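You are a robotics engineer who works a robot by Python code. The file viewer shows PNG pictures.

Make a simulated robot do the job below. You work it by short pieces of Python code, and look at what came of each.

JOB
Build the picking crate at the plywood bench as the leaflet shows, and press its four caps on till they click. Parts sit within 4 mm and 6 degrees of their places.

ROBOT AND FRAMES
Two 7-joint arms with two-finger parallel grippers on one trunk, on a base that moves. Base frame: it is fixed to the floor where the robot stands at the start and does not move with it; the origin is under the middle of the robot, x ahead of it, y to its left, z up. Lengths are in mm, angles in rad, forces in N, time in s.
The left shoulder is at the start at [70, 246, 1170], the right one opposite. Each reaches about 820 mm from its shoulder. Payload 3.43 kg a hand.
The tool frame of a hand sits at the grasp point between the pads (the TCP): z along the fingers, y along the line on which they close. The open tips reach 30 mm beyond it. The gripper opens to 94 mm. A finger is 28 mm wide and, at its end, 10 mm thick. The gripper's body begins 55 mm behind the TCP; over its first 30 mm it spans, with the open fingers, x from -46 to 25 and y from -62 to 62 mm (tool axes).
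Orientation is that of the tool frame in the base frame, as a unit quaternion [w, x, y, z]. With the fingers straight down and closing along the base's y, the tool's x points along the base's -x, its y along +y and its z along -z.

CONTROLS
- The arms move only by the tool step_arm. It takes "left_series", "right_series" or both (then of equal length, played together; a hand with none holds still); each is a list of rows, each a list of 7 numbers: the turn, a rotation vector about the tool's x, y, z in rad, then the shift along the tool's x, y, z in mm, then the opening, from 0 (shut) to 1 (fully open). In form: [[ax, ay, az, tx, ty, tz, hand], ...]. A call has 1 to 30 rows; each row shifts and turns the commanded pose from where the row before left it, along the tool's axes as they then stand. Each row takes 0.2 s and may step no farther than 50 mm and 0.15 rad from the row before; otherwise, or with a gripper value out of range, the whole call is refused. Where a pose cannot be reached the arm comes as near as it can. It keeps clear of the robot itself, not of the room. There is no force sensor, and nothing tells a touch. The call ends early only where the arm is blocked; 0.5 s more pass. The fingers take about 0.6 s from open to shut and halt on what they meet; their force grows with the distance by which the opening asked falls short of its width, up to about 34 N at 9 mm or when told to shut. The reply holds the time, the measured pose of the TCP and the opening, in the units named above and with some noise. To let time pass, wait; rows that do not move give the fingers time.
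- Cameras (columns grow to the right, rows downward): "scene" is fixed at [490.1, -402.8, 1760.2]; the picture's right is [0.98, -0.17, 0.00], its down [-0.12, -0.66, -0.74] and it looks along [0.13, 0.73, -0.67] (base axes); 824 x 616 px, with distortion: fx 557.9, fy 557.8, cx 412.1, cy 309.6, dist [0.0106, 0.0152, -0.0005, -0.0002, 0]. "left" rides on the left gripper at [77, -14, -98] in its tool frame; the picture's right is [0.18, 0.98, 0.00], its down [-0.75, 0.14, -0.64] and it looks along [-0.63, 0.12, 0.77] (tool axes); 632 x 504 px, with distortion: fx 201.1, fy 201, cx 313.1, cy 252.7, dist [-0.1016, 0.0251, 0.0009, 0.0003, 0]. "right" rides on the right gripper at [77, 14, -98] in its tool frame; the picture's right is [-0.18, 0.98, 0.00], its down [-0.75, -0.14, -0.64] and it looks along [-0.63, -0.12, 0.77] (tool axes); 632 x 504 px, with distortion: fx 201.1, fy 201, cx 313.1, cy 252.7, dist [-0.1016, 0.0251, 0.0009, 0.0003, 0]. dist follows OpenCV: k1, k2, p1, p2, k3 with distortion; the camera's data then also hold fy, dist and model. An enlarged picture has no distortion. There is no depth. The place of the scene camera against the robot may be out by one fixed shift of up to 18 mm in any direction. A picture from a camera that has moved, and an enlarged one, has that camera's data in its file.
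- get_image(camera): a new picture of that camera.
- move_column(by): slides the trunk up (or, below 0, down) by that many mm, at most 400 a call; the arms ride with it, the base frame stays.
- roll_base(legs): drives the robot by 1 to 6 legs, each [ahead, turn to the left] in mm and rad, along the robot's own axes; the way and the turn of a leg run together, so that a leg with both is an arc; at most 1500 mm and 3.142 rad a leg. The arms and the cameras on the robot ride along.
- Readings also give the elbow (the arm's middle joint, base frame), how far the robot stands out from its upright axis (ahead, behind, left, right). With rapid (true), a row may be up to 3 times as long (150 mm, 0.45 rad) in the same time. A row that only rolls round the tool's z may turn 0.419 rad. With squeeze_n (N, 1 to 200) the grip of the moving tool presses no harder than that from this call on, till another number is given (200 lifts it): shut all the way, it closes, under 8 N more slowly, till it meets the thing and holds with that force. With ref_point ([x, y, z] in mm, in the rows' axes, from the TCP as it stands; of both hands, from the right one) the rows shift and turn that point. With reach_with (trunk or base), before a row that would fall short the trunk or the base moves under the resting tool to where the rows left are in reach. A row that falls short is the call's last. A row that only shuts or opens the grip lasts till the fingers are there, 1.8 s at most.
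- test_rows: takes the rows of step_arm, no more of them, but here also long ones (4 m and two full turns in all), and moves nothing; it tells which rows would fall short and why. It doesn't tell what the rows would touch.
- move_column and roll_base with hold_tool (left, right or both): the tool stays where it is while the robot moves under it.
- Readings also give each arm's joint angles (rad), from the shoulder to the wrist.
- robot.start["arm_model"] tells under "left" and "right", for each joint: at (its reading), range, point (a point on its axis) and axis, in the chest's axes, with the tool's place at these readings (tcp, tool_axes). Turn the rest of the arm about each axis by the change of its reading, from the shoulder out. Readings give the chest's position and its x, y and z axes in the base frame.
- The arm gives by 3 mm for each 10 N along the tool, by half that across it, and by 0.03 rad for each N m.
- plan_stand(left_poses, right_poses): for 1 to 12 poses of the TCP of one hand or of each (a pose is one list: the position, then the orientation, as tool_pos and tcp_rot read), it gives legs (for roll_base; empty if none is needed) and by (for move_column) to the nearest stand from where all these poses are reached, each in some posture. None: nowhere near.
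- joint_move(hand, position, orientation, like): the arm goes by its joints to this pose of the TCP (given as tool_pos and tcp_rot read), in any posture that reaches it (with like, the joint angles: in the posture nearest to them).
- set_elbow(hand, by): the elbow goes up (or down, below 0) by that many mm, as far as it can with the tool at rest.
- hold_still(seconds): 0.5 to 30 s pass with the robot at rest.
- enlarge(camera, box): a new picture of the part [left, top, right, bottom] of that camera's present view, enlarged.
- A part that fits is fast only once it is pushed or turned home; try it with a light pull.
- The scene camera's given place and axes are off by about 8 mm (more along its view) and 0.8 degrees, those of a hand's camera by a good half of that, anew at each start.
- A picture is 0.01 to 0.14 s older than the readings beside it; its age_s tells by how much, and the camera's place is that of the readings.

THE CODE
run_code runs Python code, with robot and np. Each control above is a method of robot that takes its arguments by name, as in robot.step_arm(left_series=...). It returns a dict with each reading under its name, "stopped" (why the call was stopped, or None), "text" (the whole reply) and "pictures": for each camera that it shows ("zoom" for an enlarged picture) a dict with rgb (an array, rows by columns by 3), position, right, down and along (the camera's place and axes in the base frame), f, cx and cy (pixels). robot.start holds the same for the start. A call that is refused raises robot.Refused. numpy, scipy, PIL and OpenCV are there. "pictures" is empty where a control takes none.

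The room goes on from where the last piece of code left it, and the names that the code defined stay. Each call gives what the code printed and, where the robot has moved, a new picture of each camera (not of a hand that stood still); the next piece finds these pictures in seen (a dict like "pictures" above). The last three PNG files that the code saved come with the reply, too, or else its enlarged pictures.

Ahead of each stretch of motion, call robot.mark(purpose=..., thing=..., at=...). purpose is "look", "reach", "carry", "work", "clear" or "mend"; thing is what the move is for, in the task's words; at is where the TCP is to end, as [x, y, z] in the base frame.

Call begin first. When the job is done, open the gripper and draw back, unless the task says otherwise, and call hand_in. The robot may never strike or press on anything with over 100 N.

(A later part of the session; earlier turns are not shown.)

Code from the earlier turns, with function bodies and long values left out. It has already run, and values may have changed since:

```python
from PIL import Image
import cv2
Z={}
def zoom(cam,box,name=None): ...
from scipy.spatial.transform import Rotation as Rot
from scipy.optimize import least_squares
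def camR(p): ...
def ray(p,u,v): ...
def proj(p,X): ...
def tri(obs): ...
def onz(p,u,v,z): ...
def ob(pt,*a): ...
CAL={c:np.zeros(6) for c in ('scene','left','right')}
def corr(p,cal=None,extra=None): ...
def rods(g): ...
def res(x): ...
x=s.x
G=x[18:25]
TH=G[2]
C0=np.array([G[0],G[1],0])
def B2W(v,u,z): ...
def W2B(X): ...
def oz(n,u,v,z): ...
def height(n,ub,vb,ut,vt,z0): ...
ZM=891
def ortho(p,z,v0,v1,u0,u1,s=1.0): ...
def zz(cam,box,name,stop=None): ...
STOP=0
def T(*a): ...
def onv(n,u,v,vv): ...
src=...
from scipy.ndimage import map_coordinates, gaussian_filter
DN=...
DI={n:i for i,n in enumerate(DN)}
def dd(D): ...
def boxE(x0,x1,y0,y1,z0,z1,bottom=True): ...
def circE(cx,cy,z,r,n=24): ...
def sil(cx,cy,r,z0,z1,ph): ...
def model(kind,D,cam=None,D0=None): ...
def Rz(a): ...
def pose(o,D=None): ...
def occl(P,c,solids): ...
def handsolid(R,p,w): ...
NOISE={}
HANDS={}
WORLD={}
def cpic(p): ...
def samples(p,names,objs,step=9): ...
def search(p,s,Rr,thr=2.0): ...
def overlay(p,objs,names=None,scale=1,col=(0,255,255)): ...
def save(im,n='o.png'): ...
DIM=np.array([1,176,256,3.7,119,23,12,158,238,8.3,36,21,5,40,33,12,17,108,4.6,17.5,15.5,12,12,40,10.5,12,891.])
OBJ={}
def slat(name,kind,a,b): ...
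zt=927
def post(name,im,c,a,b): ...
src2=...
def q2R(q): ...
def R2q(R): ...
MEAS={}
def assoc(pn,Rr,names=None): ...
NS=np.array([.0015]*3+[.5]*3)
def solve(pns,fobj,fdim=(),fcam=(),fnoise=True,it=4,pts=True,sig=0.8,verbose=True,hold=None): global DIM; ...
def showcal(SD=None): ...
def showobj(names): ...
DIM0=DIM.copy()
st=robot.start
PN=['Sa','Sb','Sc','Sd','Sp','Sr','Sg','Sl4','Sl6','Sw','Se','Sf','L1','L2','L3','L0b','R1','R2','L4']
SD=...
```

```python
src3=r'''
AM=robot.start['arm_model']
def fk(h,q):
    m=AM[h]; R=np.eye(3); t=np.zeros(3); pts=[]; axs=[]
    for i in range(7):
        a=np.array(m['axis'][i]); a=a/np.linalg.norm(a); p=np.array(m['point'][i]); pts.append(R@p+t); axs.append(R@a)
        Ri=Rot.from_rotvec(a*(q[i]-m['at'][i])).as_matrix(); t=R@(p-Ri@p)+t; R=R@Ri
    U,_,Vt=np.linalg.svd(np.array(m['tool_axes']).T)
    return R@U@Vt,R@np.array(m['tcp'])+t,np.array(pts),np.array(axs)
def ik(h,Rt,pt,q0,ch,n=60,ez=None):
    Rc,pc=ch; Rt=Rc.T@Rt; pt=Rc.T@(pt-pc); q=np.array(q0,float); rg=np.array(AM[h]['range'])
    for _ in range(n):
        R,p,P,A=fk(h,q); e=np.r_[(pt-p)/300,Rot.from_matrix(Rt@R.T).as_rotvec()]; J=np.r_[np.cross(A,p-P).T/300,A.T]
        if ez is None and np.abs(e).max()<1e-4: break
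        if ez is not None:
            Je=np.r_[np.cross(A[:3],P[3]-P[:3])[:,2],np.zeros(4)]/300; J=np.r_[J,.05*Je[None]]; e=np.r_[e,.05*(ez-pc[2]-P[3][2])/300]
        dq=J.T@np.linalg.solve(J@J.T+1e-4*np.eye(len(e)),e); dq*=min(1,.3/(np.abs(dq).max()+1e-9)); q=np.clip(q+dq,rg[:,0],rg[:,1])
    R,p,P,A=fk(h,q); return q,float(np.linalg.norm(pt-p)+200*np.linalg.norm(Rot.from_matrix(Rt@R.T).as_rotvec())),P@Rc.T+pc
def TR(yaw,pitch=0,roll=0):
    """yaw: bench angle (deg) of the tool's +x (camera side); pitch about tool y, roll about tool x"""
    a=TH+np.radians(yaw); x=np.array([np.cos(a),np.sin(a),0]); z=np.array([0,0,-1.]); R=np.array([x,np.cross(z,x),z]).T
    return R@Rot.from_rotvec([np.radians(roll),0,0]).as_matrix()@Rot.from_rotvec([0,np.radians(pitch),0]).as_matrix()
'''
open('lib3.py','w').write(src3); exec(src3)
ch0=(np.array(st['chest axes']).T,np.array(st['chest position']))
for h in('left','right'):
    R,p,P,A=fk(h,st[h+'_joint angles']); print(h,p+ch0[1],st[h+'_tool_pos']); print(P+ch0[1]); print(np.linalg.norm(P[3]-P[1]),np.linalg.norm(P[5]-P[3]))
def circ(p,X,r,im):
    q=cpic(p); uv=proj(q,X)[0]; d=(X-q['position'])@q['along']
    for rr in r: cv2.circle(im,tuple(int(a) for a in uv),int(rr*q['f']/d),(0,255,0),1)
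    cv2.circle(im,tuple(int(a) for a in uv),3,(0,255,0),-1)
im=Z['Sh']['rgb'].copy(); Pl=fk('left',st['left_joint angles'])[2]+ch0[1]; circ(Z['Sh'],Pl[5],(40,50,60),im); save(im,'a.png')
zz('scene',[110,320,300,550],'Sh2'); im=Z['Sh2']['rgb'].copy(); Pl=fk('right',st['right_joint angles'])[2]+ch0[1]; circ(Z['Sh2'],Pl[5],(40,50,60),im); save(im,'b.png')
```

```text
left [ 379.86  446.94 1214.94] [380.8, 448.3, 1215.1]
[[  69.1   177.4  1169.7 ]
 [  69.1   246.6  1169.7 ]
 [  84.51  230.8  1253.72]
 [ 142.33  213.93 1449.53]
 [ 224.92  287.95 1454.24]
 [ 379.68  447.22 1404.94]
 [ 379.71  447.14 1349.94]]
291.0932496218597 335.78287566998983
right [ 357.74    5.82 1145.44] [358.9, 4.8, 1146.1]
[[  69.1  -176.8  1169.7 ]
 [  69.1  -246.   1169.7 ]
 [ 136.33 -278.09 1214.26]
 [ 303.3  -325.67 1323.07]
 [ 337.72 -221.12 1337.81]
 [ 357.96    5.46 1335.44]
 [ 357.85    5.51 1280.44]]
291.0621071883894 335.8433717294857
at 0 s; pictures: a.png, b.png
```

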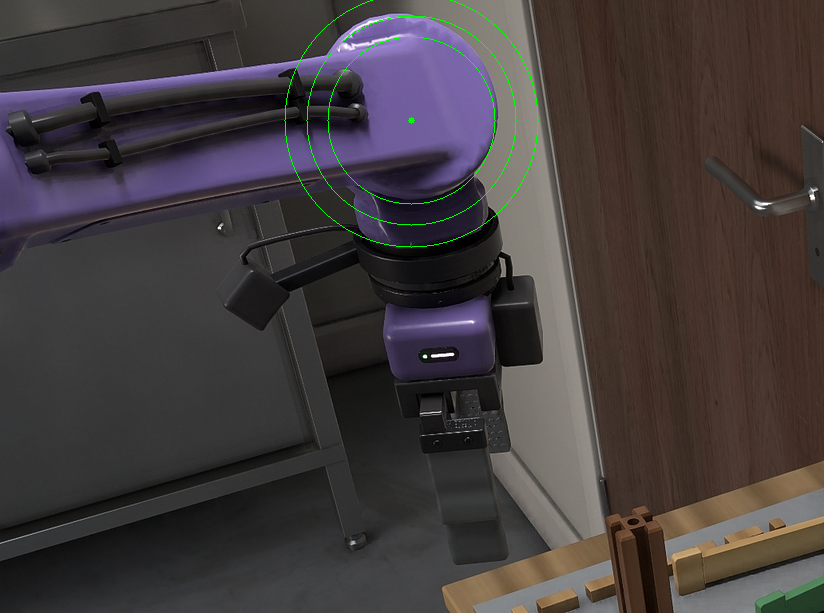

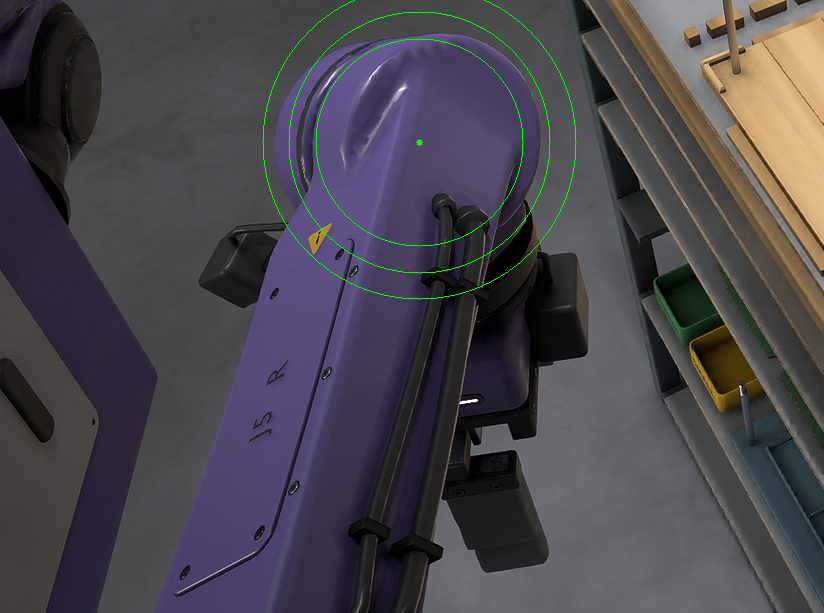

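```python
def chest(v,u,dth=0,z=1170): return (Rz(TH+dth),B2W(v,u,z))
def table(h,lst,ch,q0,ez):
    for n,(v,u,z),o in lst:
        q,e,P=ik(h,TR(*o),B2W(v,u,z),q0,ch,n=120,ez=ez)
        print('%-10s'%n,o,'err %.1f'%e,q,'elb',np.round(W2B(P[3])),'wr',np.round(W2B(P[5])))
ch=chest(-430,-20)
LL=[('home',(-120,446,1215),(180,)),('P1',(-23,343,985),(177,)),('A',(-88,128,1125),(180,)),('A',(-88,128,995),(180,)),('P2',(210,426,985),(163,)),('B',(88,128,1125),(180,)),
('L1',(137,373,933),(176,)),('L2',(167,310,933),(186,)),('far',(88,0,945),(90,)),('far',(88,0,945),(270,)),('near',(-88,0,945),(90,)),('near',(-88,0,945),(270,)),('L3',(218,85,933),(68,0,-20)),('L3',(218,85,933),(248,0,20)),('C4',(150,73,921),(180,)),('C3',(50,217,921),(270,)),('capC',(88,-128,1060),(180,)),('capD',(-88,-128,1060),(180,))]
table('left',LL,ch,[1.2,1.0,-1.2,1.5,0.75,-1.6,-0.3],1230)
RL=[('P3',(150,-325,985),(180,-25)),('P4',(221,-371,985),(208,-20)),('C',(88,-128,1125),(180,-25)),('D',(-88,-128,1125),(180,-20)),('D',(-88,-128,995),(180,-20)),
('S1',(-89,-302,933),(90,)),('S1',(-89,-302,933),(270,)),('S6',(112,-302,933),(90,)),('S6',(112,-302,933),(270,)),('left',(0,128,945),(180,)),('right',(0,-128,945),(180,)),('L6',(54,-425,933),(175,)),('L4',(143,-180,933),(84,)),('L5',(255,-226,933),(90,0,-25)),('L5',(255,-226,933),(270,0,25)),('far',(88,0,945),(90,)),('near',(-88,0,945),(90,)),('near',(-88,0,945),(270,))]
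table('right',RL,ch,[1.5,1.0,1.3,1.5,1.3,1.8,-1.5],1230)
```

```text
home       (180,) err 21.5 [ 1.74 -0.32 -2.15  1.95  2.5  -2.86 -0.44] elb [ -84.  160. 1233.] wr [-120.  446. 1405.]
P1         (177,) err 238.2 [ 1.88 -0.4  -1.24  2.25  1.98 -1.68 -0.83] elb [ -93.  139. 1246.] wr [-130.  455. 1140.]
A          (180,) err 545.7 [ 1.91 -0.4  -1.88  2.51  1.89 -2.5   0.06] elb [-102.  139. 1272.] wr [-267.  431. 1285.]
A          (180,) err 389.5 [ 2.31 -0.4  -0.75  2.51  2.42 -1.99 -0.19] elb [-143.  132. 1339.] wr [-163.  368. 1102.]
P2         (163,) err 0.0 [ 1.85  0.04 -0.86  0.73  1.31 -1.61 -0.41] elb [ -77.  261. 1230.] wr [ 210.  426. 1175.]
B          (180,) err 594.7 [ 2.04 -0.4  -1.32  2.31  2.31 -2.25  0.27] elb [-109.  139. 1290.] wr [-155.  457. 1191.]
L1         (176,) err 0.0 [ 1.84 -0.37 -1.04  1.38  1.63 -1.44 -0.54] elb [ -87.  146. 1230.] wr [ 137.  373. 1123.]
L2         (186,) err 21.3 [ 1.85 -0.4  -0.97  1.29  1.58 -1.43 -0.18] elb [ -90.  136. 1231.] wr [ 164.  326. 1122.]
far        (90,) err 457.0 [ 2.19 -0.4  -0.63  1.91  2.06 -1.48 -1.55] elb [-123.  129. 1309.] wr [  28.  337. 1093.]
far        (270,) err 457.0 [ 2.19 -0.4  -0.63  1.91  2.06 -1.48  1.59] elb [-123.  129. 1309.] wr [  28.  337. 1093.]
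near       (90,) err 496.6 [ 2.76 -0.4  -0.31  2.39  2.54 -2.1  -1.56] elb [-232.  121. 1410.] wr [ -80.  279. 1156.]
near       (270,) err 496.8 [ 2.76 -0.4  -0.31  2.39  2.54 -2.1   1.58] elb [-233.  121. 1410.] wr [ -79.  279. 1156.]
L3         (68, 0, -20) err 307.4 [ 2.01 -0.4  -0.72  1.57  1.86 -1.01  3.  ] elb [-103.  131. 1267.] wr [ 108.  323. 1089.]
L3         (248, 0, 20) err 352.9 [ 1.98 -0.4  -0.78  1.6   1.97 -1.08  0.84] elb [-100.  132. 1260.] wr [  95.  342. 1085.]
C4         (180,) err 347.8 [ 2.   -0.4  -0.75  1.6   1.73 -1.34 -0.02] elb [-102.  132. 1265.] wr [  99.  334. 1088.]
C3         (270,) err 301.7 [ 1.99 -0.4  -0.86  2.07  1.97 -1.41  1.09] elb [-101.  134. 1265.] wr [ -48.  400. 1067.]
capC       (180,) err 633.6 [ 2.39 -0.4  -0.67  1.97  2.4  -1.9   0.39] elb [-156.  130. 1354.] wr [  14.  354. 1171.]
capD       (180,) err 598.0 [ 2.97 -0.4  -0.28  2.26  2.86 -2.63  0.62] elb [-285.  121. 1431.] wr [ -48.  265. 1242.]
P3         (180, -25) err 0.0 [ 2.04  1.05  0.97  1.81  1.11  1.18 -2.67] elb [-204. -505. 1230.] wr [  70. -325. 1157.]
P4         (208, -20) err 138.7 [ 1.94  0.85  0.96  1.25  1.66  1.18 -3.  ] elb [-159. -468. 1229.] wr [ 164. -402. 1164.]
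C          (180, -25) err 0.0 [ 1.81  0.69  1.67  1.9   0.78  1.95 -2.58] elb [-126. -429. 1230.] wr [   8. -128. 1297.]
D          (180, -20) err 0.0 [ 1.81  0.81  1.87  2.41  0.89  2.22 -2.33] elb [-147. -456. 1230.] wr [-153. -128. 1304.]
D          (180, -20) err 7.7 [ 1.88  0.82  1.32  2.51  0.8   1.73 -1.95] elb [-150. -459. 1230.] wr [-148. -128. 1174.]
S1         (90,) err 0.0 [ 2.65  1.31  0.27  2.43  1.13  1.48 -1.04] elb [-296. -544. 1230.] wr [ -89. -302. 1123.]
S1         (270,) err 0.0 [2.65 1.31 0.27 2.43 1.13 1.48 2.1 ] elb [-296. -544. 1230.] wr [ -89. -302. 1123.]
S6         (90,) err 0.0 [ 1.94  0.85  0.94  1.61  1.4   1.45 -1.35] elb [-159. -468. 1230.] wr [ 112. -302. 1123.]
S6         (270,) err 0.0 [1.94 0.85 0.94 1.61 1.4  1.45 1.79] elb [-159. -468. 1230.] wr [ 112. -302. 1123.]
left       (180,) err 0.0 [ 1.83 -0.2   1.2   1.29  1.52  1.48 -2.19] elb [ -88. -182. 1230.] wr [   0.  128. 1135.]
right      (180,) err 0.0 [ 1.87  0.67  1.16  2.01  1.25  1.51 -2.31] elb [-124. -425. 1230.] wr [   0. -128. 1135.]
L6         (175,) err 10.3 [ 2.25  1.18  0.62  1.75  1.34  1.46 -3.  ] elb [-247. -528. 1230.] wr [  54. -425. 1123.]
L4         (84,) err 0.0 [ 1.86  0.51  1.02  1.42  1.48  1.44 -1.09] elb [-101. -385. 1230.] wr [ 143. -180. 1123.]
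L5         (90, 0, -25) err 0.0 [ 1.87  0.47  0.87  1.26  1.45  0.94 -1.04] elb [ -98. -377. 1230.] wr [ 175. -226. 1105.]
L5         (270, 0, 25) err 0.0 [1.87 0.47 0.87 1.26 1.45 0.94 2.1 ] elb [ -98. -377. 1230.] wr [ 175. -226. 1105.]
far        (90,) err 0.0 [ 1.82  0.13  1.15  1.36  1.48  1.49 -0.88] elb [ -75. -277. 1230.] wr [  88.    0. 1135.]
near       (90,) err 0.0 [ 1.81  0.29  1.28  2.03  1.25  1.51 -0.33] elb [ -81. -322. 1230.] wr [ -88.    0. 1135.]
near       (270,) err 0.0 [1.81 0.29 1.28 2.03 1.25 1.51 2.81] elb [ -81. -322. 1230.] wr [ -88.    0. 1135.]
at 0 s; pictures: none, as the robot has not moved
```

```python
table('left',LL,ch,[1.9,0.7,1.2,1.8,-0.7,-1.6,-0.3],1230)
print()
table('right',RL[:3]+RL[5:],ch,[1.9,0.7,1.2,1.8,-0.7,-1.6,0],1230)
```

```text
home       (180,) err 1100.6 [ 2.97 -0.4   2.57  0.03  2.26 -2.82  3.  ] elb [-339.   98. 1431.] wr [-270.  -24. 1736.]
P1         (177,) err 0.0 [ 2.84  1.34  0.24  2.13 -0.92 -1.67  1.06] elb [-311.  507. 1230.] wr [ -23.  343. 1175.]
A          (180,) err 0.0 [ 1.85  0.93  1.78  2.26 -0.35 -2.25  2.2 ] elb [-173.  441. 1230.] wr [ -88.  128. 1315.]
A          (180,) err 0.0 [ 1.94  0.96  1.27  2.38 -0.9  -1.71  1.9 ] elb [-181.  448. 1230.] wr [ -88.  128. 1185.]
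P2         (163,) err 0.0 [ 1.91  0.6   0.66  0.73 -0.36 -1.61  0.1 ] elb [-117.  375. 1230.] wr [ 210.  426. 1175.]
B          (180,) err 0.0 [ 1.8   0.65  1.68  1.59 -0.55 -2.28  1.8 ] elb [-119.  378. 1230.] wr [  88.  128. 1315.]
L1         (176,) err 0.0 [ 1.99  0.91  0.81  1.38 -0.81 -1.44  0.65] elb [-174.  442. 1230.] wr [ 137.  373. 1123.]
L2         (186,) err 0.0 [ 1.92  0.73  0.86  1.29 -0.76 -1.43  0.9 ] elb [-137.  404. 1230.] wr [ 167.  310. 1123.]
far        (90,) err 0.0 [ 1.82  0.26  1.15  1.47 -0.85 -1.49 -0.03] elb [ -79.  275. 1230.] wr [  88.    0. 1135.]
far        (270,) err 32.0 [ 1.82  0.26  1.16  1.47 -0.85 -1.5  -3.  ] elb [ -79.  276. 1228.] wr [  88.   -0. 1135.]
near       (90,) err 0.0 [ 1.82  0.43  1.25  2.13 -1.04 -1.52  0.52] elb [ -92.  322. 1230.] wr [ -88.    0. 1135.]
near       (270,) err 0.0 [ 1.82  0.43  1.25  2.13 -1.04 -1.52 -2.62] elb [ -92.  322. 1230.] wr [ -88.   -0. 1135.]
L3         (68, 0, -20) err 0.0 [ 1.85  0.36  0.96  1.3  -1.06 -1.   -0.83] elb [ -87.  307. 1230.] wr [ 158.  109. 1112.]
L3         (248, 0, 20) err 0.0 [ 1.85  0.36  0.96  1.3  -1.06 -1.    2.31] elb [ -87.  307. 1230.] wr [ 158.  109. 1112.]
C4         (180,) err 0.0 [ 1.84  0.29  0.97  1.28 -0.75 -1.38  1.22] elb [ -81.  285. 1230.] wr [ 150.   73. 1111.]
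C3         (270,) err 83.7 [ 1.95  0.91  0.95  1.89 -1.03 -1.43 -3.  ] elb [-172.  441. 1227.] wr [  50.  217. 1111.]
capC       (180,) err 0.0 [ 1.79 -0.13  1.5   1.   -0.69 -1.97  1.77] elb [ -83.  160. 1230.] wr [  88. -128. 1250.]
capD       (180,) err 0.0 [ 1.77  0.04  1.64  1.72 -0.72 -1.97  2.34] elb [ -76.  207. 1230.] wr [ -88. -128. 1250.]

P3         (180, -25) err 0.0 [ 2.04  1.05  0.97  1.81 -1.38 -1.18  1.12] elb [-204. -505. 1230.] wr [  70. -325. 1157.]
P4         (208, -20) err 0.0 [ 1.94  0.85  0.95  1.25 -0.83 -1.17  0.09] elb [-159. -468. 1230.] wr [ 164. -402. 1164.]
C          (180, -25) err 0.0 [ 1.81  0.69  1.67  1.9  -1.09 -1.95  1.83] elb [-126. -429. 1230.] wr [   8. -128. 1297.]
S1         (90,) err 0.0 [ 2.65  1.31  0.27  2.43 -1.16 -1.48  2.96] elb [-296. -544. 1230.] wr [ -89. -302. 1123.]
S1         (270,) err 0.0 [ 2.65  1.31  0.27  2.43 -1.16 -1.48 -0.19] elb [-296. -544. 1230.] wr [ -89. -302. 1123.]
S6         (90,) err 0.0 [ 1.94  0.85  0.94  1.61 -0.91 -1.45  2.63] elb [-159. -469. 1230.] wr [ 112. -302. 1123.]
S6         (270,) err 0.0 [ 1.94  0.85  0.94  1.61 -0.91 -1.45 -0.51] elb [-159. -468. 1230.] wr [ 112. -302. 1123.]
left       (180,) err 0.0 [ 1.83 -0.2   1.2   1.29 -0.76 -1.48  1.81] elb [ -88. -182. 1230.] wr [  -0.  128. 1135.]
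right      (180,) err 0.0 [ 1.87  0.67  1.16  2.01 -1.01 -1.51  1.71] elb [-124. -426. 1230.] wr [  -0. -128. 1135.]
L6         (175,) err 0.0 [ 2.25  1.18  0.62  1.75 -0.96 -1.46  0.93] elb [-247. -528. 1230.] wr [  54. -425. 1123.]
L4         (84,) err 78.7 [ 1.84  0.52  1.04  1.42 -0.84 -1.46 -3.  ] elb [-101. -387. 1226.] wr [ 143. -180. 1123.]
L5         (90, 0, -25) err 0.0 [ 1.87  0.47  0.87  1.26 -1.19 -0.94  2.6 ] elb [ -98. -378. 1230.] wr [ 175. -226. 1105.]
L5         (270, 0, 25) err 0.0 [ 1.87  0.47  0.87  1.26 -1.19 -0.94 -0.54] elb [ -98. -378. 1230.] wr [ 175. -226. 1105.]
far        (90,) err 24.4 [ 1.83  0.13  1.14  1.37 -0.8  -1.48  3.  ] elb [ -76. -277. 1231.] wr [  88.   -0. 1135.]
near       (90,) err 136.8 [ 1.83  0.28  1.26  2.03 -1.01 -1.49  3.  ] elb [ -82. -321. 1235.] wr [ -88.   -0. 1135.]
near       (270,) err 0.0 [ 1.81  0.29  1.28  2.03 -1.01 -1.51  0.55] elb [ -81. -322. 1230.] wr [ -88.   -0. 1135.]
at 0 s; pictures: none, as the robot has not moved
```

```python
a=zz('left',[165,175,275,295],'Lf1'); b=zz('left',[360,200,470,320],'Lf2'); c=zz('right',[165,205,275,325],'Rf1'); d=zz('right',[360,180,470,300],'Rf2')
def fingers(p,h):
    im=p['rgb'].copy(); R,t,w=HANDS[p['stop']][h]; q=cpic(p)
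    for s in(-1,1):
        pts=np.array([(-14,s*w/2,-25),(-14,s*w/2,30),(14,s*w/2,30),(14,s*w/2,-25)])
        uv=proj(q,pts@R.T+t); cv2.polylines(im,[np.round(uv*8).astype(np.int32)],False,(0,255,255),1,cv2.LINE_AA,3)
    return im
g=lambda im:np.clip(255*(im/255.)**.6,0,255).astype(np.uint8)
save(g(np.hstack([fingers(a,'left'),fingers(b,'left')])),'a.png'); save(g(np.hstack([fingers(c,'right'),fingers(d,'right')])),'b.png')
for uv in [(90,85),(60,135),(178,168),(143,203),(190,235)]: print(oz('R0',*uv,0))
```

```text
[    7.51 -1081.3      0.  ]
[  155.74 -1458.44     0.  ]
[ 469.35 -876.8     0.  ]
[  629.08 -1279.19     0.  ]
[  952.01 -1082.91     0.  ]
at 0 s; pictures: a.png, b.png
```

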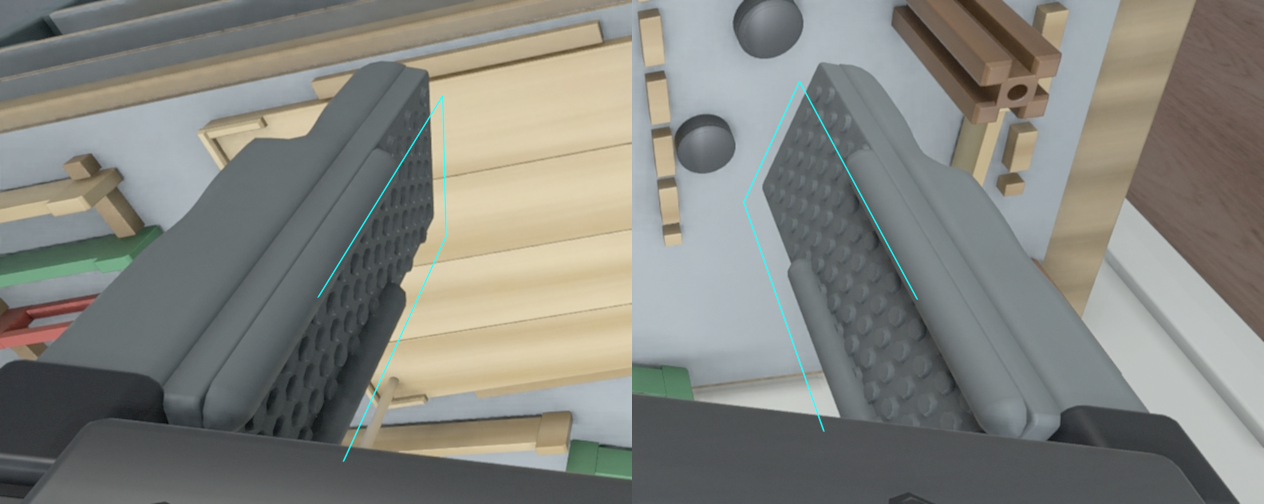

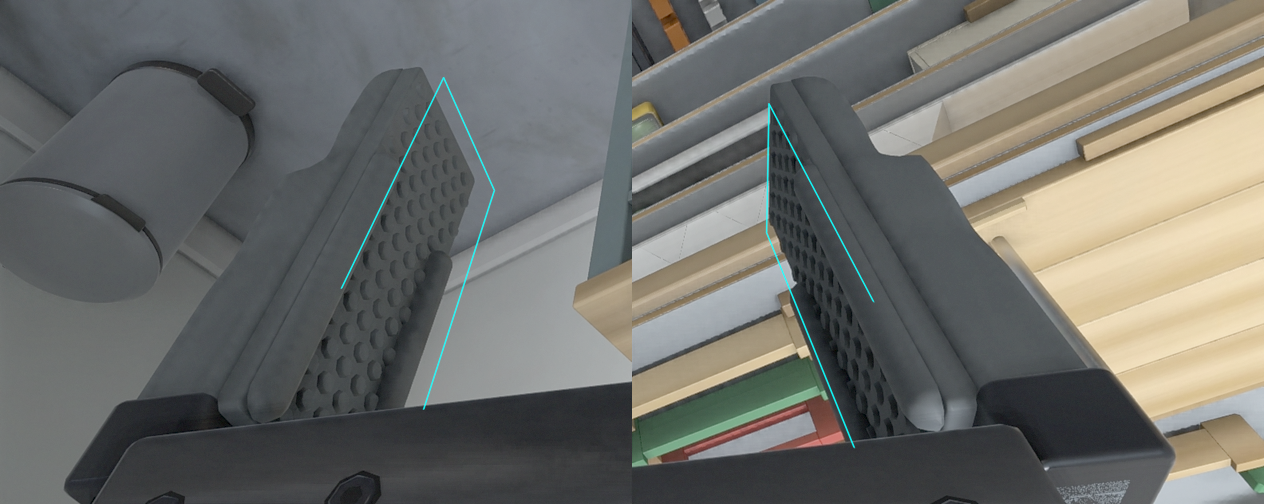

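```python
SV,SU=-440,0
chF=chest(SV,SU)
def rel(R,p):
    return Rz(-TH)@R, Rz(-TH)@(p-np.r_[chF[1][:2],0])
tl=(TR(177.3),B2W(-23,343,1130)); tr_=(TR(178.6,-15),B2W(-20,-325,1130))
ql,e,P=ik('left',*tl,[1.9,0.7,1.2,1.8,-0.7,-1.6,0.5],chF,n=150,ez=1250); print(ql,e,W2B(P[3]))
qr,e,P=ik('right',*tr_,[1.9,0.7,1.2,1.8,-0.7,-1.6,0.5],chF,n=150,ez=1250); print(qr,e,W2B(P[3]))
R,p=rel(*tr_)
robot.mark(purpose='reach',thing='post',at=tr_[1].tolist())
try:
    r=robot.joint_move(hand='right',position=p.tolist(),orientation=R2q(R),like=qr.tolist()); print(r['text'])
except robot.Refused as e: print('refused',e)
```

```text
[ 2.61  1.28  0.87  1.99 -0.44 -2.18  1.36] 3.948267289061136e-13 [-301.27  517.52 1250.  ]
[ 2.97  1.33  0.54  2.19 -0.74 -1.86  1.34] 7.57469687166615 [-330.42 -523.73 1249.04]
t: 4.8
left_tool_pos: [381.0, 448.2, 1215.1]
left_tcp_rot: [0.0, 0.0, 1.0, 0.0]
left_gripper_width: 93.9
left_joint angles: [2.958, -0.183, -0.759, 1.791, 0.745, -1.613, -0.319]
left_elbow: [146.7, 214.0, 1451.3]
right_tool_pos: [419.6, -325.0, 1130.6]
right_tcp_rot: [0.131, 0.011, 0.991, -0.001]
right_gripper_width: 93.8
right_joint angles: [2.882, 1.363, 0.654, 2.187, -0.744, -1.908, 1.367]
right_elbow: [112.0, -526.2, 1238.7]
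trunk travel left (down, up): [-750.0, 90.0]
robot x, y, heading: [1.5, -2.4, -0.005]
stands out: [449.0, 272.0, 509.0, 599.0]
chest position: [0.7, 1.7, 1171.1]
chest axes: [[1.0, 0.0, -0.0001], [0.0, 1.0, 0.0], [0.0001, 0.0, 1.0]]
at 5 s; pictures: scene, right
```

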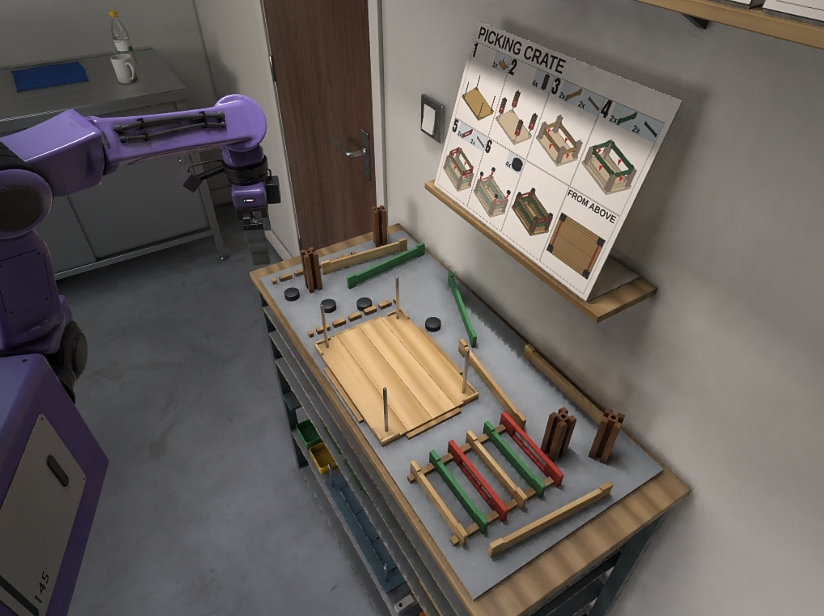

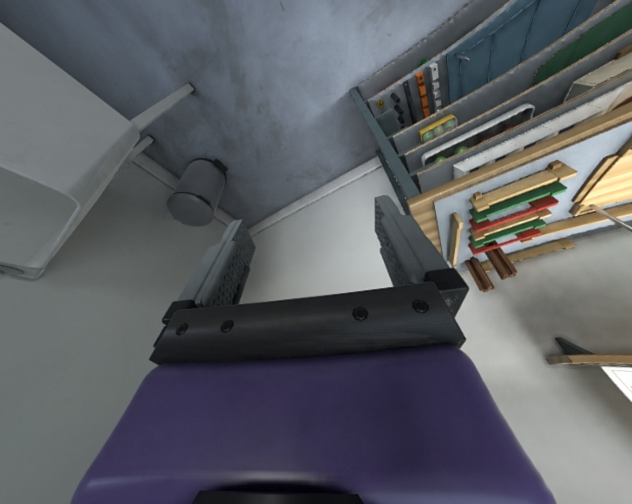

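```python
LOG=[]
def newstop(r):
    global STOP,LAST
    STOP+=1; LAST=r; LOG.append({k:v for k,v in r.items() if k!='pictures'})
    HANDS[STOP]={h:(q2R(r[h+'_tcp_rot']),np.array(r[h+'_tool_pos']),r[h+'_gripper_width']) for h in('left','right')}
    WORLD[STOP]=list(WORLD[STOP-1])
newstop(r)
zz('right',[530,310,632,420],'R4'); zz('right',[435,160,570,300],'R5'); zz('right',[540,130,632,260],'R6')
pl=robot.get_image(camera='left')['pictures']['left']; print(pl['position'],np.round(pl['along'],4).tolist())
```

```text
[ 302.7  433.1 1313.7] [0.6307, 0.1176, -0.7671]
at 5 s; pictures: 054_zoom.png, 055_zoom.png, 056_zoom.png
```

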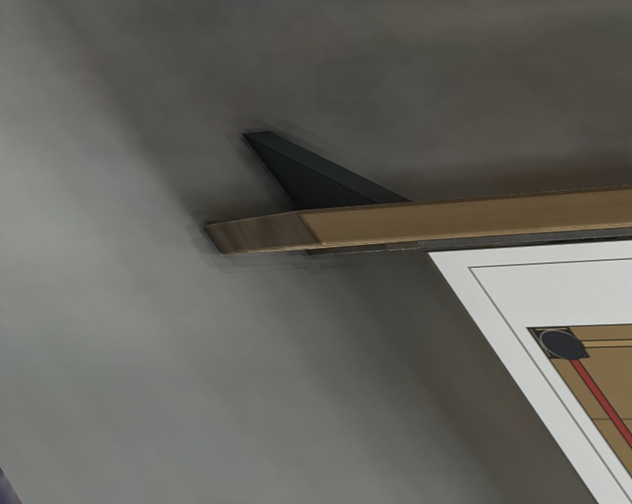

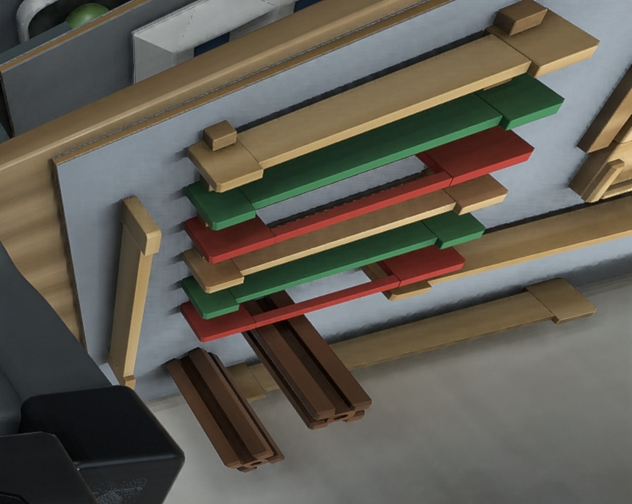

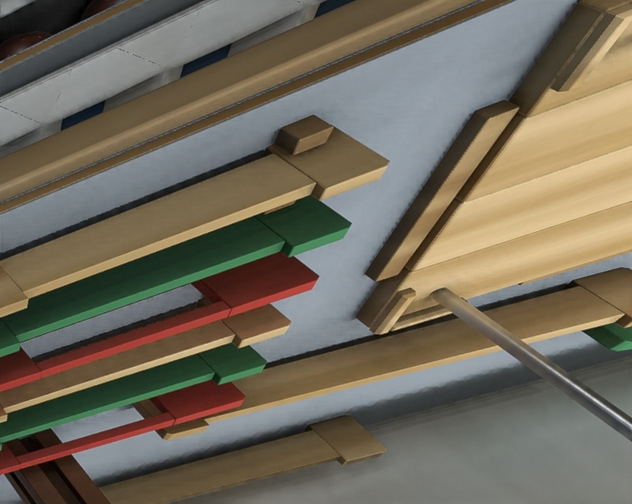

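```python
R,p=rel(*tl)
robot.mark(purpose='reach',thing='post',at=tl[1].tolist())
r=robot.joint_move(hand='left',position=p.tolist(),orientation=R2q(R),like=ql.tolist()); print(r['text']); newstop(r)
```

```text
t: 7.8
left_tool_pos: [416.6, 343.2, 1128.6]
left_tcp_rot: [-0.001, 0.023, 1.0, 0.0]
left_gripper_width: 93.9
left_joint angles: [2.665, 1.271, 0.803, 1.995, -0.449, -2.149, 1.337]
left_elbow: [135.9, 515.4, 1255.0]
right_tool_pos: [419.7, -324.9, 1130.6]
right_tcp_rot: [0.131, 0.011, 0.991, -0.001]
right_gripper_width: 93.8
right_joint angles: [2.88, 1.363, 0.653, 2.187, -0.747, -1.906, 1.367]
right_elbow: [113.3, -525.2, 1239.8]
trunk travel left (down, up): [-750.0, 90.0]
robot x, y, heading: [1.5, -2.4, -0.005]
stands out: [470.0, 272.0, 591.0, 599.0]
chest position: [0.5, 1.9, 1171.6]
chest axes: [[1.0, 0.0, 0.0], [0.0, 1.0, -0.0001], [0.0, 0.0001, 1.0]]
at 8 s; pictures: scene, left
```

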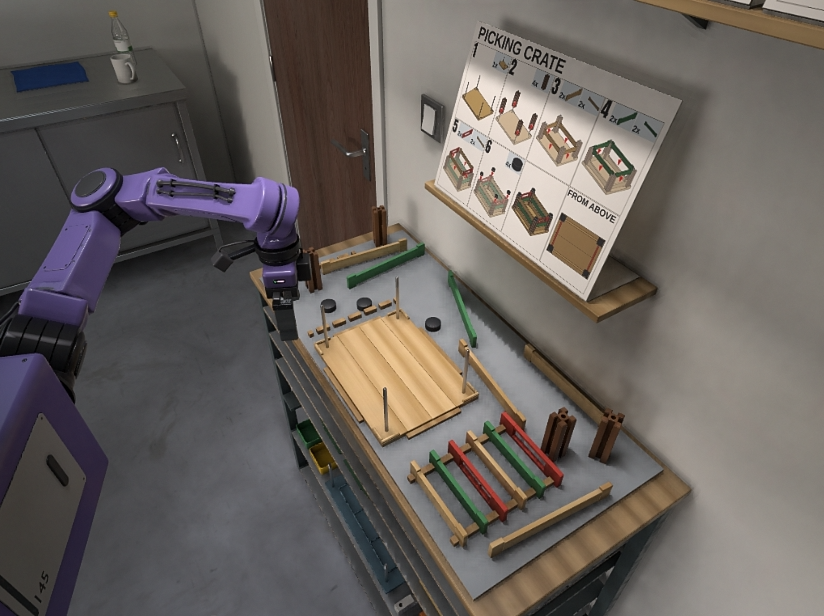

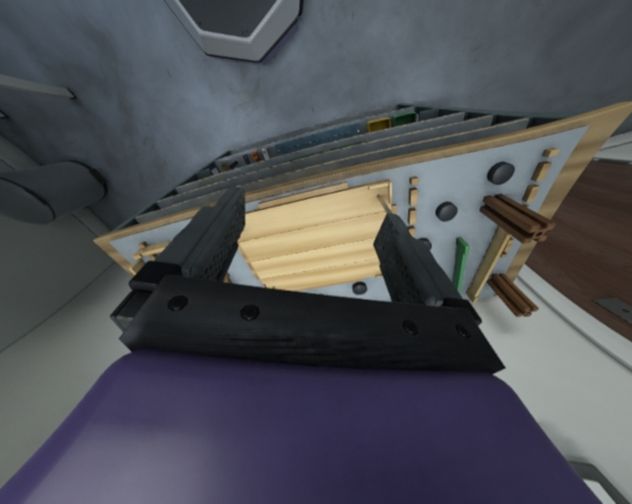

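```python
zz('left',[365,160,480,260],'L5'); zz('left',[465,135,580,260],'L6'); zz('left',[430,220,550,325],'L7'); zz('left',[230,175,390,305],'L8')
NEW=['R5','R6','L5','L6','L7','L8']
save(np.hstack([overlay(Z['R5'],OBJ),overlay(Z['L6'],OBJ)]),'a.png')
for Rr,sg in((14,4),(8,2.5),(5,1.2)):
    for pn in NEW: assoc(pn,Rr)
    solve(NEW,[],sig=sg,verbose=False)
PN+=NEW
FD=[n for n in DN if n not in('one','hr','m')]
for Rr,sg in((4,1.0),(3,.8)):
    for pn in PN: assoc(pn,Rr)
    SD=solve(PN,list(OBJ),FD,('scene','left','right'),sig=sg,verbose=False)
print(dict(zip(DN,np.round(DIM,2).tolist()))); showcal(SD); print({k:np.r_[np.degrees(v[:3]),v[3:]] for k,v in NOISE.items()})
def T(*a):
    X,e=tri([(cpic(Z[a[i]]),a[i+1],a[i+2]) for i in range(0,len(a),3)]); return W2B(X),e
print('shelf front top',T('R4',323,245,'Ss',214,460),'front bottom',T('R4',298,211,'Ss',202,509),'back top',T('R4',221,253,'Ss',657,246),'back bottom',T('R4',204,226,'Ss',641,295))
save(np.hstack([overlay(Z['R5'],OBJ),overlay(Z['L6'],OBJ)]),'b.png')
```

```text
{'one': 1.0, 'a': 176.71, 'b': 257.22, 'rr': 3.44, 'hr': 119.0, 'm': 23.0, 'tp': 12.0, 'Ls': 158.34, 'Ll': 238.91, 't': 8.0, 'H': 35.86, 'e': 22.03, 'g': 5.19, 'er': 36.33, 'pw': 32.07, 'pg': 9.32, 'pc': 15.99, 'ph': 108.96, 'hole': 4.18, 'cr': 17.84, 'ch': 13.93, 'kw': 11.69, 'kh': 11.63, 'kp': 40.17, 'kg': 10.52, 'ke': 9.61, 'ZM': 888.02}
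scene [ 0.49  0.31 -0.08] [ 3.33  3.03 -1.97] ('+-', array([0.01, 0.07, 0.06]), array([1.41, 1.52, 1.89]))
left [0.45 0.05 0.22] [-0.6   1.22  7.06] ('+-', array([0.06, 0.08, 0.09]), array([1.04, 1.46, 1.5 ]))
right [-0.01 -0.07 -0.15] [-0.1  -1.66 -3.97] ('+-', array([0.06, 0.09, 0.08]), array([1.3 , 1.42, 1.67]))
{('left', 0): array([-0.02, -0.02, -0.03,  0.21,  0.27,  0.18]), ('right', 0): array([-0.02, -0.04, -0.07,  0.08, -0.4 , -0.21]), ('left', 2): array([ 0.06,  0.03,  0.05, -0.23, -0.23,  0.01]), ('right', 1): array([ 0.02,  0.03,  0.05, -0.08,  0.36,  0.1 ])}
shelf front top (array([ 182.18, -312.57, 1200.14]), [0.2, 0.2]) front bottom (array([ 183.72, -312.05, 1185.75]), [0.4, 0.4]) back top (array([ 313.06, -313.39, 1199.92]), [0.2, 0.2]) back bottom (array([ 314.16, -312.9 , 1185.91]), [0.6, 0.6])
at 8 s; pictures: a.png, b.png
```

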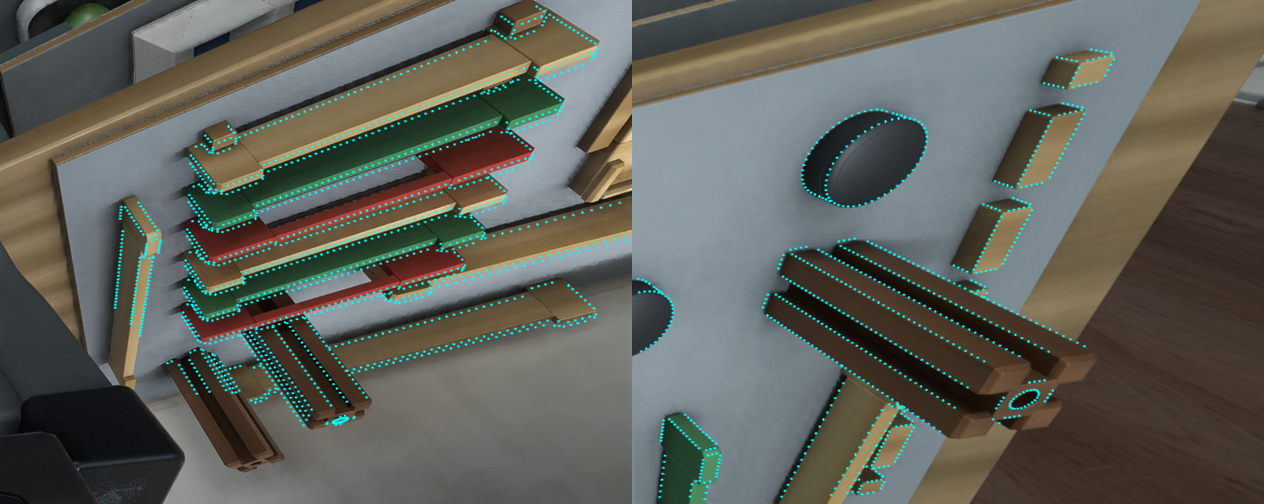

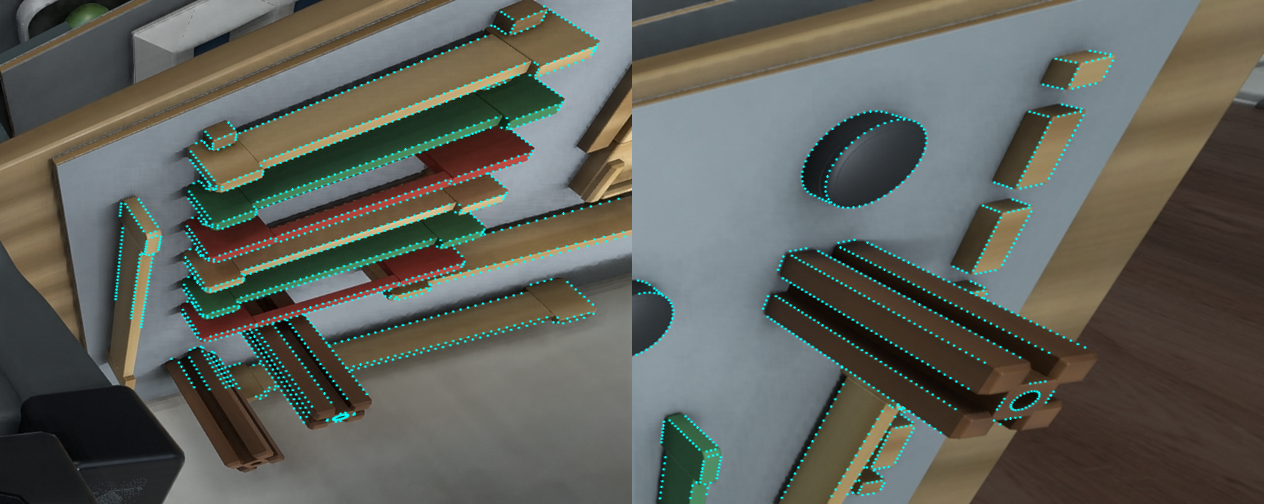

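```python
def onv(n,u,v,vv):
    o,d=ray(cpic(Z[n]),u,v); nrm=np.array([np.cos(TH),np.sin(TH),0]); t=(vv-(o-C0)@nrm)/(d@nrm); return W2B(o+t*d)
print('bracket foot',onv('R4',243,133,314),onv('R4',271,131,314), 'shelf left',W2B(oz('S0',425,183,1200)))
x0,y0,h0=LAST['robot x, y, heading']; tgt=B2W(SV,SU,0)[:2]
def endpose(legs):
    x_,y_,h=x0,y0,h0
    for a,t in legs:
        c=a*np.sinc(t/2/np.pi); x_+=c*np.cos(h+t/2); y_+=c*np.sin(h+t/2); h+=t
    return np.array([x_,y_,h])
def mk(p): return [[30,p[0]],[p[1],0],[30,p[2]]]
s=least_squares(lambda p:(endpose(mk(p))-[tgt[0],tgt[1],TH])*[1,1,300],[.9,220,-.5]); legs=[[float(a),float(b)] for a,b in mk(s.x)]; print(legs)
robot.mark(purpose='reach',thing='post',at=tl[1].tolist())
r=robot.roll_base(legs=legs); print(r['text']); newstop(r)
xx=r['robot x, y, heading']; print(W2B([xx[0],xx[1],0]),np.degrees(xx[2]-TH))
```

```text
bracket foot [ 314.   -268.94 1140.5 ] [ 314.   -257.14 1141.03] shelf left [ 182.47  164.18 1200.  ]
[[30.0, 0.9466224568109203], [227.92945702388928, 0.0], [30.0, -0.5609087837237445]]
t: 13.9
left_tool_pos: [441.9, 686.4, 1129.9]
left_tcp_rot: [-0.001, -0.166, 0.986, 0.0]
left_gripper_width: 93.9
left_joint angles: [2.669, 1.269, 0.799, 1.997, -0.45, -2.145, 1.333]
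left_elbow: [116.0, 745.2, 1256.8]
right_tool_pos: [693.3, 68.1, 1129.4]
right_tcp_rot: [0.128, -0.176, 0.976, 0.024]
right_gripper_width: 93.8
right_joint angles: [2.882, 1.361, 0.651, 2.185, -0.745, -1.904, 1.365]
right_elbow: [482.3, -230.6, 1239.8]
trunk travel left (down, up): [-751.0, 89.0]
robot x, y, heading: [181.6, 212.2, 0.385]
stands out: [470.0, 272.0, 590.0, 600.0]
chest position: [181.9, 212.9, 1171.3]
chest axes: [[0.9281, 0.3724, -0.0002], [-0.3724, 0.9281, 0.0004], [0.0003, -0.0003, 1.0]]
[-443.29    0.34    0.  ] 0.24558844171817007
at 14 s; pictures: scene, right, left
```

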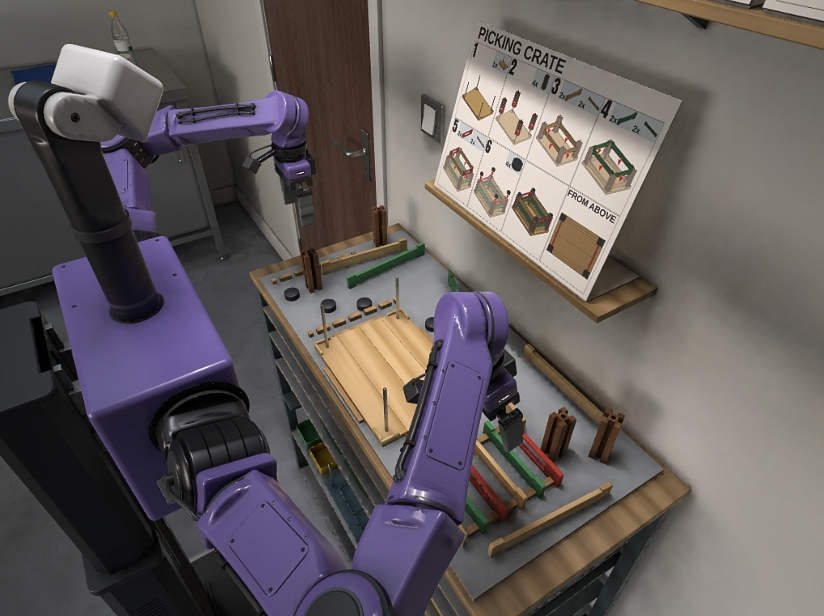

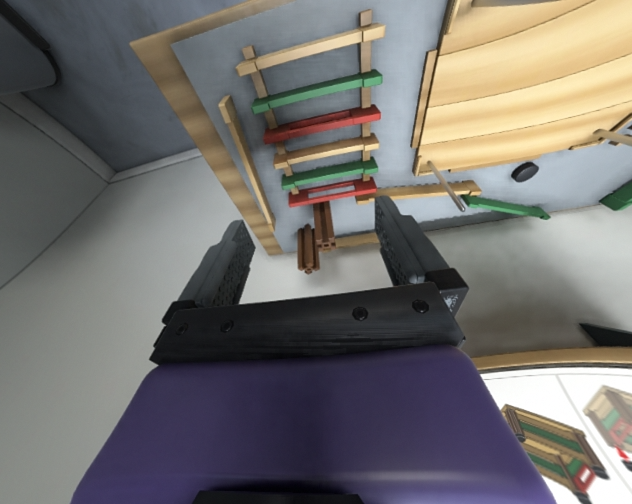

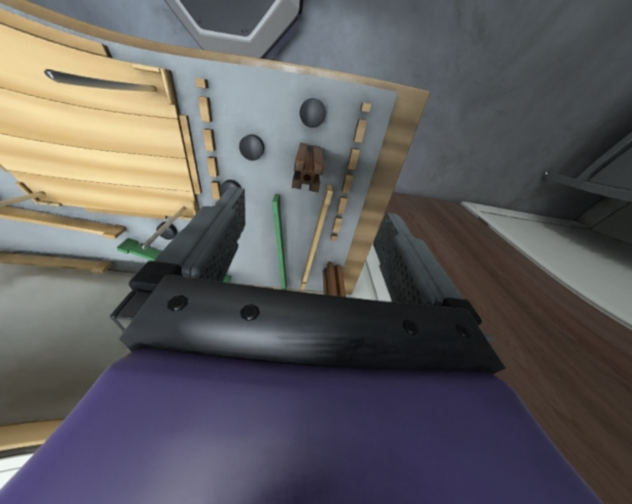

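```python
zz('left',[275,90,385,205],'L9'); zz('left',[170,65,290,205],'L10'); zz('left',[250,180,365,300],'L11'); zz('left',[30,50,190,130],'L12'); zz('left',[60,170,210,260],'L13')
zz('right',[275,160,390,280],'R7'); zz('right',[215,30,330,170],'R8'); zz('right',[315,5,440,170],'R9'); zz('right',[405,140,560,230],'R10'); zz('right',[560,300,632,380],'R11')
NEW=['L9','L10','L11','L12','L13','R7','R8','R9','R10']
save(np.hstack([overlay(Z['R7'],OBJ),overlay(Z['L9'],OBJ)]),'a.png')
```

```text
at 14 s; pictures: a.png
```

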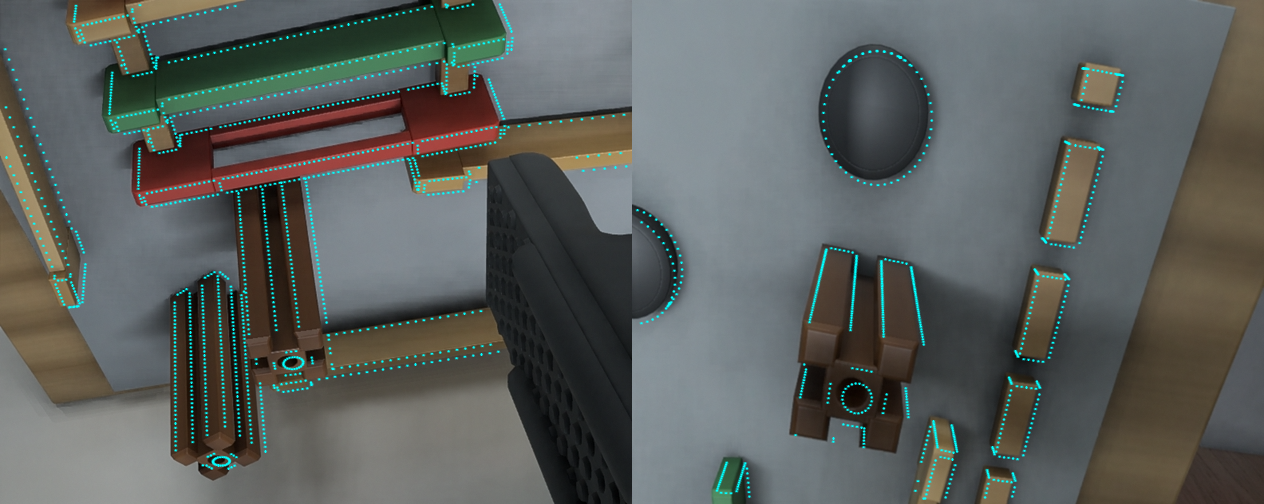

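```python
def addviews(NEW,full=True,steps=((14,4),(8,2.5),(5,1.2))):
    for Rr,sg in steps:
        for pn in NEW: assoc(pn,Rr)
        solve(NEW,[],sig=sg,verbose=False)
    for n in NEW:
        if n not in PN: PN.append(n)
addviews(NEW)
for Rr,sg in((4,1.0),(3,.8)):
    for pn in PN: assoc(pn,Rr)
    SD=solve(PN,list(OBJ),FD,('scene','left','right'),sig=sg,verbose=Rr==3)
print(dict(zip(DN,np.round(DIM,2).tolist()))); showcal(SD)
def shownoise():
    for k,v in NOISE.items(): print(k,np.r_[np.degrees(v[:3]),v[3:]])
shownoise()
FP={'left':[('Lf1',428,70,1,-1),('Lf1',433,215,-1,-1),('Lf2',190,63,1,1),('Lf2',131,187,-1,1)],'right':[('Rf1',421,67,1,-1),('Rf1',474,178,-1,-1),('Rf2',138,84,1,1),('Rf2',137,222,-1,1)]}
def fingercheck():
  for h in FP:
    R,t,w=HANDS[0][h]
    def f(x_):
        return np.concatenate([proj(corr(Z[n]),(np.array([sx*x_[3]+x_[0],sy*x_[4]+x_[1],x_[2]]))@R.T+t)[0]-[u,v] for n,u,v,sx,sy in FP[h]]+[[(x_[3]-13.5)*20]])
    s=least_squares(f,[0,0,30,14,48]); print(h,'tip centre',s.x[:3],'half sizes',s.x[3:],np.abs(s.fun).max())
fingercheck()
print('bracket 2',onv('R11',0,0,314))
save(np.hstack([overlay(Z['R7'],OBJ),overlay(Z['L9'],OBJ)]),'a.png'); save(Z['R11']['rgb'],'b.png')
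```

```text
median px {'L1': (577, 0.16), 'L2': (578, 0.18), 'P1': (1365, 0.25), 'C1': (348, 0.25), 'C2': (579, 0.23), 'plate': (1548, 0.19), 'K1': (605, 0.3), 'K2': (953, 0.36), 'C3': (353, 0.21), 'S2': (777, 0.29), 'S3': (789, 0.34), 'K3': (489, 0.23), 'L3': (541, 0.22), 'P2': (549, 0.32), 'L5': (592, 0.25), 'S6': (825, 0.29), 'P3': (1346, 0.27), 'P4': (560, 0.27), 'L6': (604, 0.29), 'S1': (849, 0.3), 'S4': (871, 0.23), 'K4': (450, 0.24), 'L4': (778, 0.16), 'C4': (398, 0.22), 'S5': (789, 0.22)}
{'one': 1.0, 'a': 176.26, 'b': 256.49, 'rr': 3.43, 'hr': 119.0, 'm': 23.0, 'tp': 11.9, 'Ls': 157.97, 'Ll': 238.26, 't': 7.96, 'H': 35.78, 'e': 21.94, 'g': 5.17, 'er': 36.3, 'pw': 31.96, 'pg': 9.32, 'pc': 15.94, 'ph': 108.61, 'hole': 4.17, 'cr': 17.81, 'ch': 13.86, 'kw': 11.63, 'kh': 11.55, 'kp': 40.07, 'kg': 10.46, 'ke': 9.58, 'ZM': 889.76}
scene [ 0.49  0.38 -0.02] [ 4.68  3.42 -1.62] ('+-', array([0.01, 0.05, 0.04]), array([1.19, 1.3 , 1.64]))
left [ 0.44 -0.01  0.26] [-3.2   3.59  8.37] ('+-', array([0.05, 0.06, 0.07]), array([0.78, 1.21, 1.37]))
right [-0.04 -0.12 -0.08] [-0.04  0.31 -2.82] ('+-', array([0.05, 0.07, 0.06]), array([0.98, 1.35, 1.36]))
('left', 0) [-0.04 -0.03 -0.01  0.04  0.09  0.14]
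('right', 0) [-0.01 -0.05 -0.06 -0.4  -0.12 -0.14]
('left', 2) [ 0.06  0.03  0.07 -0.07 -0.22 -0.25]
('right', 1) [ 0.04  0.03  0.03 -0.07  0.31  0.14]
('left', 3) [ 0.02 -0.   -0.04 -0.06  0.23  0.33]
('right', 3) [-0.04  0.01  0.02  0.46 -0.19 -0.08]
left tip centre [ 1.38 -2.64 27.53] half sizes [13.5  47.92] 1.0643816867098508
right tip centre [ 3.   -0.56 25.34] half sizes [13.5  46.65] 3.838924767291161
bracket 2 [ 314.     77.54 1091.27]
at 14 s; pictures: a.png, b.png
```

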